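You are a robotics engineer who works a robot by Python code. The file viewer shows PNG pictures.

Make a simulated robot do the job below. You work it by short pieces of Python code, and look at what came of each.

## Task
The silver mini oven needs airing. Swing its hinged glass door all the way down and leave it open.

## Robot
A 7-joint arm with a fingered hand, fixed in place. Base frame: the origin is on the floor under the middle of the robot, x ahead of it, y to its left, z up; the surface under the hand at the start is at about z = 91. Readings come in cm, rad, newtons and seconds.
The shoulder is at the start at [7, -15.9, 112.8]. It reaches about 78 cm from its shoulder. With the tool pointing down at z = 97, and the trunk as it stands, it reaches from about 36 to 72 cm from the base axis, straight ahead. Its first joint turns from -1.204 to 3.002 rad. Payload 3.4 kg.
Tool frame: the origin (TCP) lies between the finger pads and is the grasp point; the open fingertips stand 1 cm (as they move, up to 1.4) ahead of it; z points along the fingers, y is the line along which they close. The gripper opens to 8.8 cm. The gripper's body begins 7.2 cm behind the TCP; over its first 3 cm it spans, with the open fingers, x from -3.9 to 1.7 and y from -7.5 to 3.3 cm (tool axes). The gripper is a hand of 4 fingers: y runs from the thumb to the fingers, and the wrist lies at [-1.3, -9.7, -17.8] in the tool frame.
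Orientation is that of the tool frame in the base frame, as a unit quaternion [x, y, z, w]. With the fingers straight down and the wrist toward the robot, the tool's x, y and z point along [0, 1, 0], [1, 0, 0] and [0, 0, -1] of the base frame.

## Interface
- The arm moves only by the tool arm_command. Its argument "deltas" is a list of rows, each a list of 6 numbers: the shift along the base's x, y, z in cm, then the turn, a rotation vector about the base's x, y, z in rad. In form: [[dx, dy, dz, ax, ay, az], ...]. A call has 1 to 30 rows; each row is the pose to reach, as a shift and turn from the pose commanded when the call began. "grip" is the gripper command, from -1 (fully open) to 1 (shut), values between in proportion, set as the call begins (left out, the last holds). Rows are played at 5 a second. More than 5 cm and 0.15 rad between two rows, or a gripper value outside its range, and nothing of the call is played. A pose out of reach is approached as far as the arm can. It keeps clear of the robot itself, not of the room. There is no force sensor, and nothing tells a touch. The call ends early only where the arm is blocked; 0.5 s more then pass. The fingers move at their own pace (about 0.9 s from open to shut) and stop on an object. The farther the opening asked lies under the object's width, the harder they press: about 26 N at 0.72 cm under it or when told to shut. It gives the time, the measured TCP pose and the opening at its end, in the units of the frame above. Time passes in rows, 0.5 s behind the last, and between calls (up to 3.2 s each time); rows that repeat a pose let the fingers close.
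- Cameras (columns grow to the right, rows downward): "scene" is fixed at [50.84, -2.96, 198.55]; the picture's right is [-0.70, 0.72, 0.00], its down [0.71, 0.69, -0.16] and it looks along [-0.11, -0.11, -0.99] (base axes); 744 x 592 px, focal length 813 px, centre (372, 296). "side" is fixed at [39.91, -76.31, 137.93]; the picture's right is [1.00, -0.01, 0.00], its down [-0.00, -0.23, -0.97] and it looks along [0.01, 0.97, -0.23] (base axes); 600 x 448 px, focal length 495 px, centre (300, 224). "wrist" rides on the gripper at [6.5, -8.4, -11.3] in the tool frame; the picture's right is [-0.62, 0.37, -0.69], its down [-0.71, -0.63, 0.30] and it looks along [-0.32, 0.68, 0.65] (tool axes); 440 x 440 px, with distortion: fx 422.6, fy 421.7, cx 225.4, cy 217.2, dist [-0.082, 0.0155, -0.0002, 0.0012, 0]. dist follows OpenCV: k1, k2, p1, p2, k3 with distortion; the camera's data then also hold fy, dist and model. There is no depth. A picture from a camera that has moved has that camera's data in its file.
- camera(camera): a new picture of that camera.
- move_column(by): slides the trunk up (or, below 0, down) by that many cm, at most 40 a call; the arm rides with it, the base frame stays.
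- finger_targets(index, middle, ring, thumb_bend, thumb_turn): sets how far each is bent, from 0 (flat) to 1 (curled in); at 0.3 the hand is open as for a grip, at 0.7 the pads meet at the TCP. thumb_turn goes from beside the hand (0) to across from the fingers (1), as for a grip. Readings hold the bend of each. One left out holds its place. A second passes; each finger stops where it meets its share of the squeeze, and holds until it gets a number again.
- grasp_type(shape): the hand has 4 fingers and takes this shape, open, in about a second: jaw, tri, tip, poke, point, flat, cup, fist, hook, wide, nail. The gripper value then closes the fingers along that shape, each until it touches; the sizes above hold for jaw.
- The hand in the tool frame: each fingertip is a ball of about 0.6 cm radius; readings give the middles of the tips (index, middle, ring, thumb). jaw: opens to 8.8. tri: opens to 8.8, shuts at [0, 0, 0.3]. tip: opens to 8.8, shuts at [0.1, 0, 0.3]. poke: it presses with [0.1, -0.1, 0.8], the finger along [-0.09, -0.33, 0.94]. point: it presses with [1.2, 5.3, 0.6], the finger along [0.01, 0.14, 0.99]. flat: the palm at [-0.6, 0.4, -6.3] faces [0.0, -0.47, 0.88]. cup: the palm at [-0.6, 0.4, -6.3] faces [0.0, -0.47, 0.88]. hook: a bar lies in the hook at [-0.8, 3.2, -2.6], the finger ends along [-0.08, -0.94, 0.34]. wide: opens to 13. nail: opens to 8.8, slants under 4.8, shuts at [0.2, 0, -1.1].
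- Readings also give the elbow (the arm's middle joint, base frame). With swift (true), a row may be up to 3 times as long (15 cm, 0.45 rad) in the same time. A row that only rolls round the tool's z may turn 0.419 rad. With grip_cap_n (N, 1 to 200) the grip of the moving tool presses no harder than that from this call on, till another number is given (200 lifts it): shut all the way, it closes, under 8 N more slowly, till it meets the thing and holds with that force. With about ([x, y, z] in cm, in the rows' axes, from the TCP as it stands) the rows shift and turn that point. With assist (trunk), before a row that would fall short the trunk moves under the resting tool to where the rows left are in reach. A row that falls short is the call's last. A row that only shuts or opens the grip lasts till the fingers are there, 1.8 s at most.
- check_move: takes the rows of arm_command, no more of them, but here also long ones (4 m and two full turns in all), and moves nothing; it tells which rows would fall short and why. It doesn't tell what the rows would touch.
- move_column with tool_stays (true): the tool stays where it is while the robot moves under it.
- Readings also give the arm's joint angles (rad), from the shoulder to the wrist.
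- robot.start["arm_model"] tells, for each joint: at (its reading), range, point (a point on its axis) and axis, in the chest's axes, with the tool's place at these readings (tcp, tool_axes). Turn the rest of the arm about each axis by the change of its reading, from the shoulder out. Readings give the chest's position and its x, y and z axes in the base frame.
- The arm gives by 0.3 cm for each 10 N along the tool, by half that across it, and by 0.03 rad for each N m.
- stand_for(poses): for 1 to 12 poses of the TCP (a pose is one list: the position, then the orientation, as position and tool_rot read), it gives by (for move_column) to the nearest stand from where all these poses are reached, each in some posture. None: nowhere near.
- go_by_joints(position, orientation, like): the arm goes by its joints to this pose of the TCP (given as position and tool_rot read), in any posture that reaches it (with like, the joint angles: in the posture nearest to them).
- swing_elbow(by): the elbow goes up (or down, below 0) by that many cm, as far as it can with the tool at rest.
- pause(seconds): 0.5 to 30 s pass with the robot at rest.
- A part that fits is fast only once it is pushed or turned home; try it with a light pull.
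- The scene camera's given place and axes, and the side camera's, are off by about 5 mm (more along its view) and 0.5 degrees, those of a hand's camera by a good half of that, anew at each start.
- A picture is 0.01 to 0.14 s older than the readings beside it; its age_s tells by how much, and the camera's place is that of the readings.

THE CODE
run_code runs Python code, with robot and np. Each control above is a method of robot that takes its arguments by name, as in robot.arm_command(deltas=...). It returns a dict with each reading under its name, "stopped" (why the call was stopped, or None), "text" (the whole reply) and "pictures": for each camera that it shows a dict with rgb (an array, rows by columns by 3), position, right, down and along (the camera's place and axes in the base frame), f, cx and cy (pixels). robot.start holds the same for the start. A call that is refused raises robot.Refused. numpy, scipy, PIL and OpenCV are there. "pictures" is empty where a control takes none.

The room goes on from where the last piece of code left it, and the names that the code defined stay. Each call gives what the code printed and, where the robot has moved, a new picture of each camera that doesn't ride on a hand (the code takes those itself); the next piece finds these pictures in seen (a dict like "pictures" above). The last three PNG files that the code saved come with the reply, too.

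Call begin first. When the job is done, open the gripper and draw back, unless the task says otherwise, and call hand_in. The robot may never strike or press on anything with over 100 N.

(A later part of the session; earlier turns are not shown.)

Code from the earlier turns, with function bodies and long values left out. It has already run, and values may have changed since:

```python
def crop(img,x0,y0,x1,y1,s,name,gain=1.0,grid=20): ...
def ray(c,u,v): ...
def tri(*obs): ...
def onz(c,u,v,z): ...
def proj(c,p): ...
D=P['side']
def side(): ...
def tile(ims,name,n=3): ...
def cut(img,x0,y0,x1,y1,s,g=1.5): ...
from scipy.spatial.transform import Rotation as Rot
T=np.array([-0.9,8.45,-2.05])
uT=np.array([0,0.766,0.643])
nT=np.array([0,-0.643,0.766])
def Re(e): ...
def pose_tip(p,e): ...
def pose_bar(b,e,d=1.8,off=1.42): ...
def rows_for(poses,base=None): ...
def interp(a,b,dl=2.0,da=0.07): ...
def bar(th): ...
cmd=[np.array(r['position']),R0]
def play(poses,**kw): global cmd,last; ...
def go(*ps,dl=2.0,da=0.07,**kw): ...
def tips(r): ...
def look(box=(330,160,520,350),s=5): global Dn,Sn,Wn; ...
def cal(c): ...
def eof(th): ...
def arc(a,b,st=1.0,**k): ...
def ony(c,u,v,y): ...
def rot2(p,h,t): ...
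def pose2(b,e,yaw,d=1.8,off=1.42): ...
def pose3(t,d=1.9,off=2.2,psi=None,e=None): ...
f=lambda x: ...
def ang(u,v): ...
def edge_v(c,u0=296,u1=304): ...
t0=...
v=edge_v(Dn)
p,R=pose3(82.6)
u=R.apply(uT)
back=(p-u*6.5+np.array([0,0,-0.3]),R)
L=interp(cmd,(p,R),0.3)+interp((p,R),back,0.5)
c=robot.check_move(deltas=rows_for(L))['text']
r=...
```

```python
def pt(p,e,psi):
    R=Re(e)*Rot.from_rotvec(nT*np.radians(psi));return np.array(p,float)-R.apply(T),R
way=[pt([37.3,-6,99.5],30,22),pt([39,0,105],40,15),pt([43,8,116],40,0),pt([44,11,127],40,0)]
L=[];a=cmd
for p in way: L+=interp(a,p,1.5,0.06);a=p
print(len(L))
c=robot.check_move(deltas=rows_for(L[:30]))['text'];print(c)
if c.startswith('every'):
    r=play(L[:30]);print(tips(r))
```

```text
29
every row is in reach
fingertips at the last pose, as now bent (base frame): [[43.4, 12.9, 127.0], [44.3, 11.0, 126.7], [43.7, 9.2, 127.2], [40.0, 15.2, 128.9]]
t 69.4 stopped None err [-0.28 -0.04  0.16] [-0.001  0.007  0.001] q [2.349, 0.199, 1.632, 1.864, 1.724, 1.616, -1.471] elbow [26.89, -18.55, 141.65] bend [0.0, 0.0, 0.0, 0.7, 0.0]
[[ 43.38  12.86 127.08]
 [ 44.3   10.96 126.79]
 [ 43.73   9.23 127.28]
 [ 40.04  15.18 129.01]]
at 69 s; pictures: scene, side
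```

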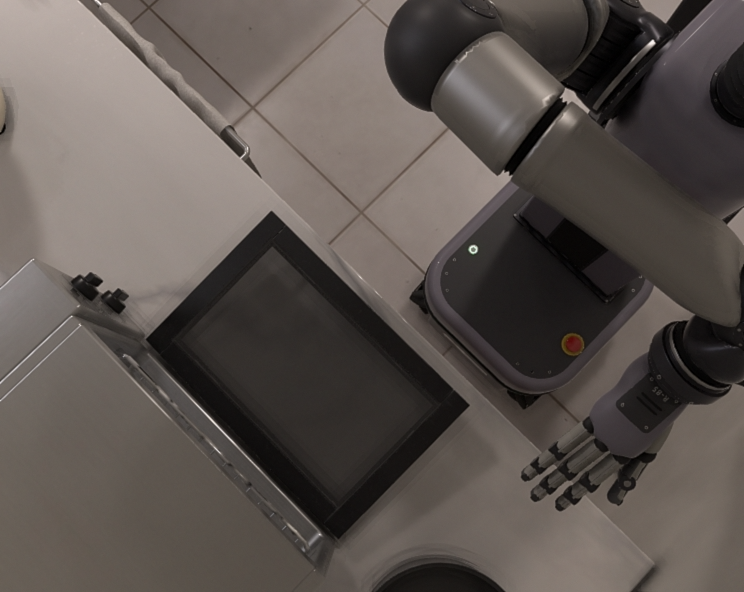

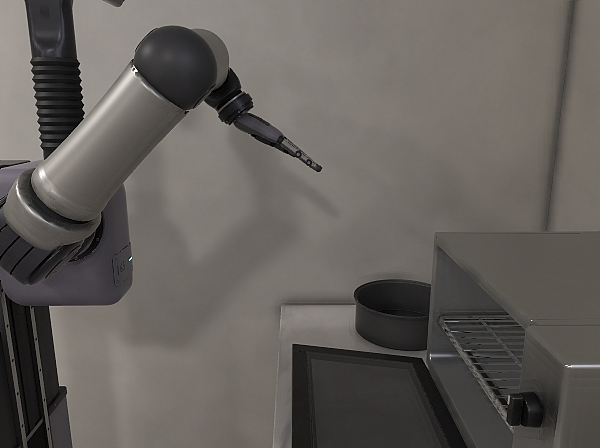

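```python
r=robot.grasp_type(shape='jaw');r=robot.pause(seconds=4);print(r['finger_gap'],r['position'])
c=side();v=edge_v(c);print(v,ang(292.5,v-0.9))
tile([cut(D['rgb'],270,210,600,448,2),cut(c['rgb'],270,210,600,448,2)],'a.png',2)
```

```text
8.45 [35.28, 11.85, 125.09]
343.9303993796045 (array([39.82,  3.4 , 96.89]), np.float64(82.54964274112726), np.float64(23.137156264329462))
at 74 s; pictures: scene, side, a.png
```

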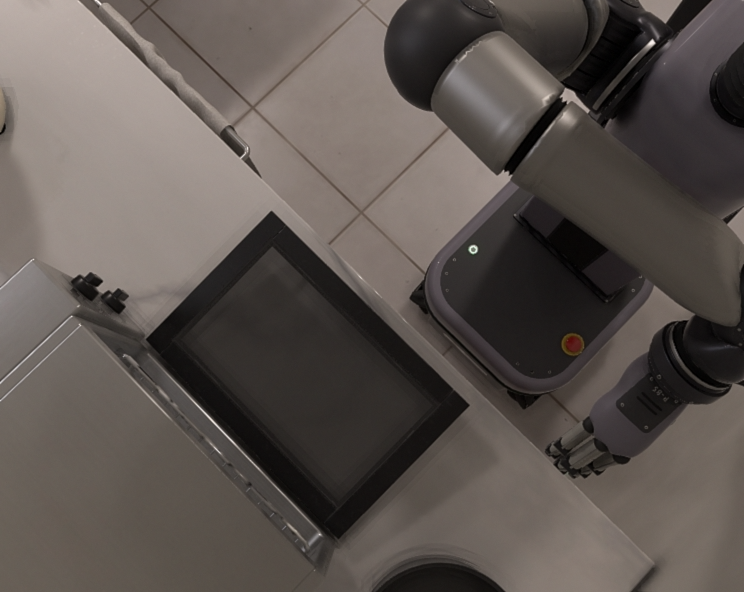

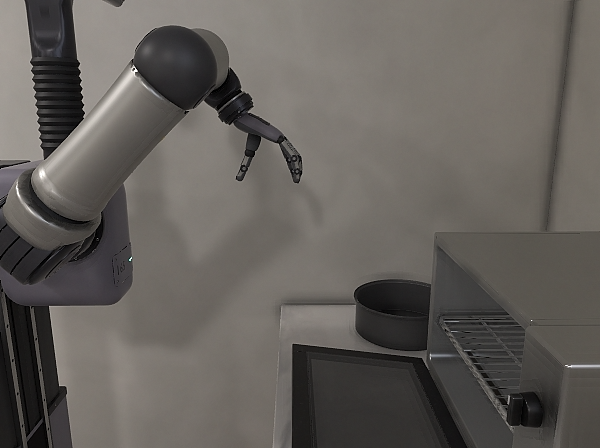

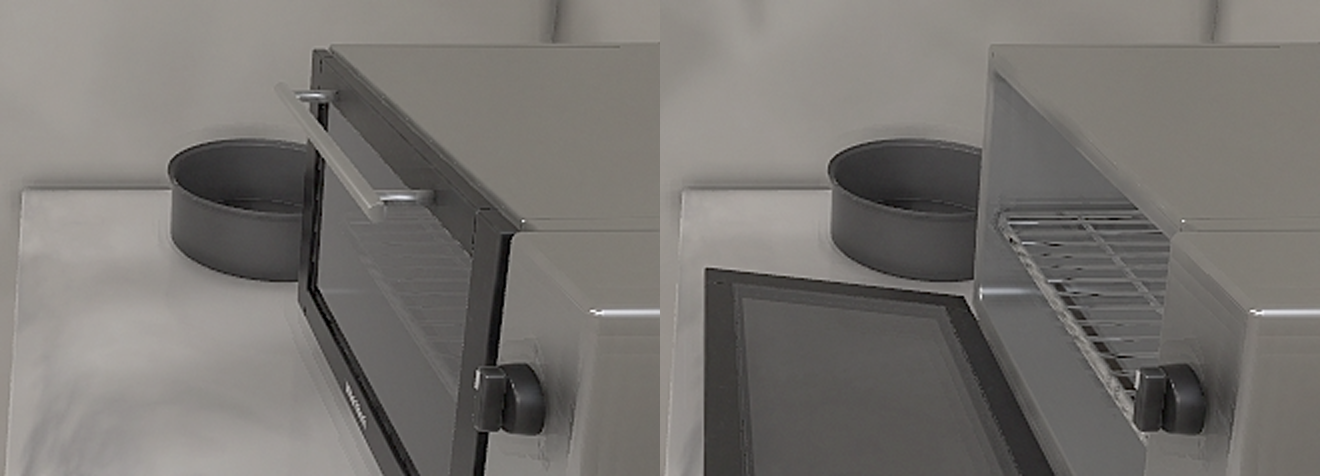

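Request:
hand_in()

```text
Handed in.
```

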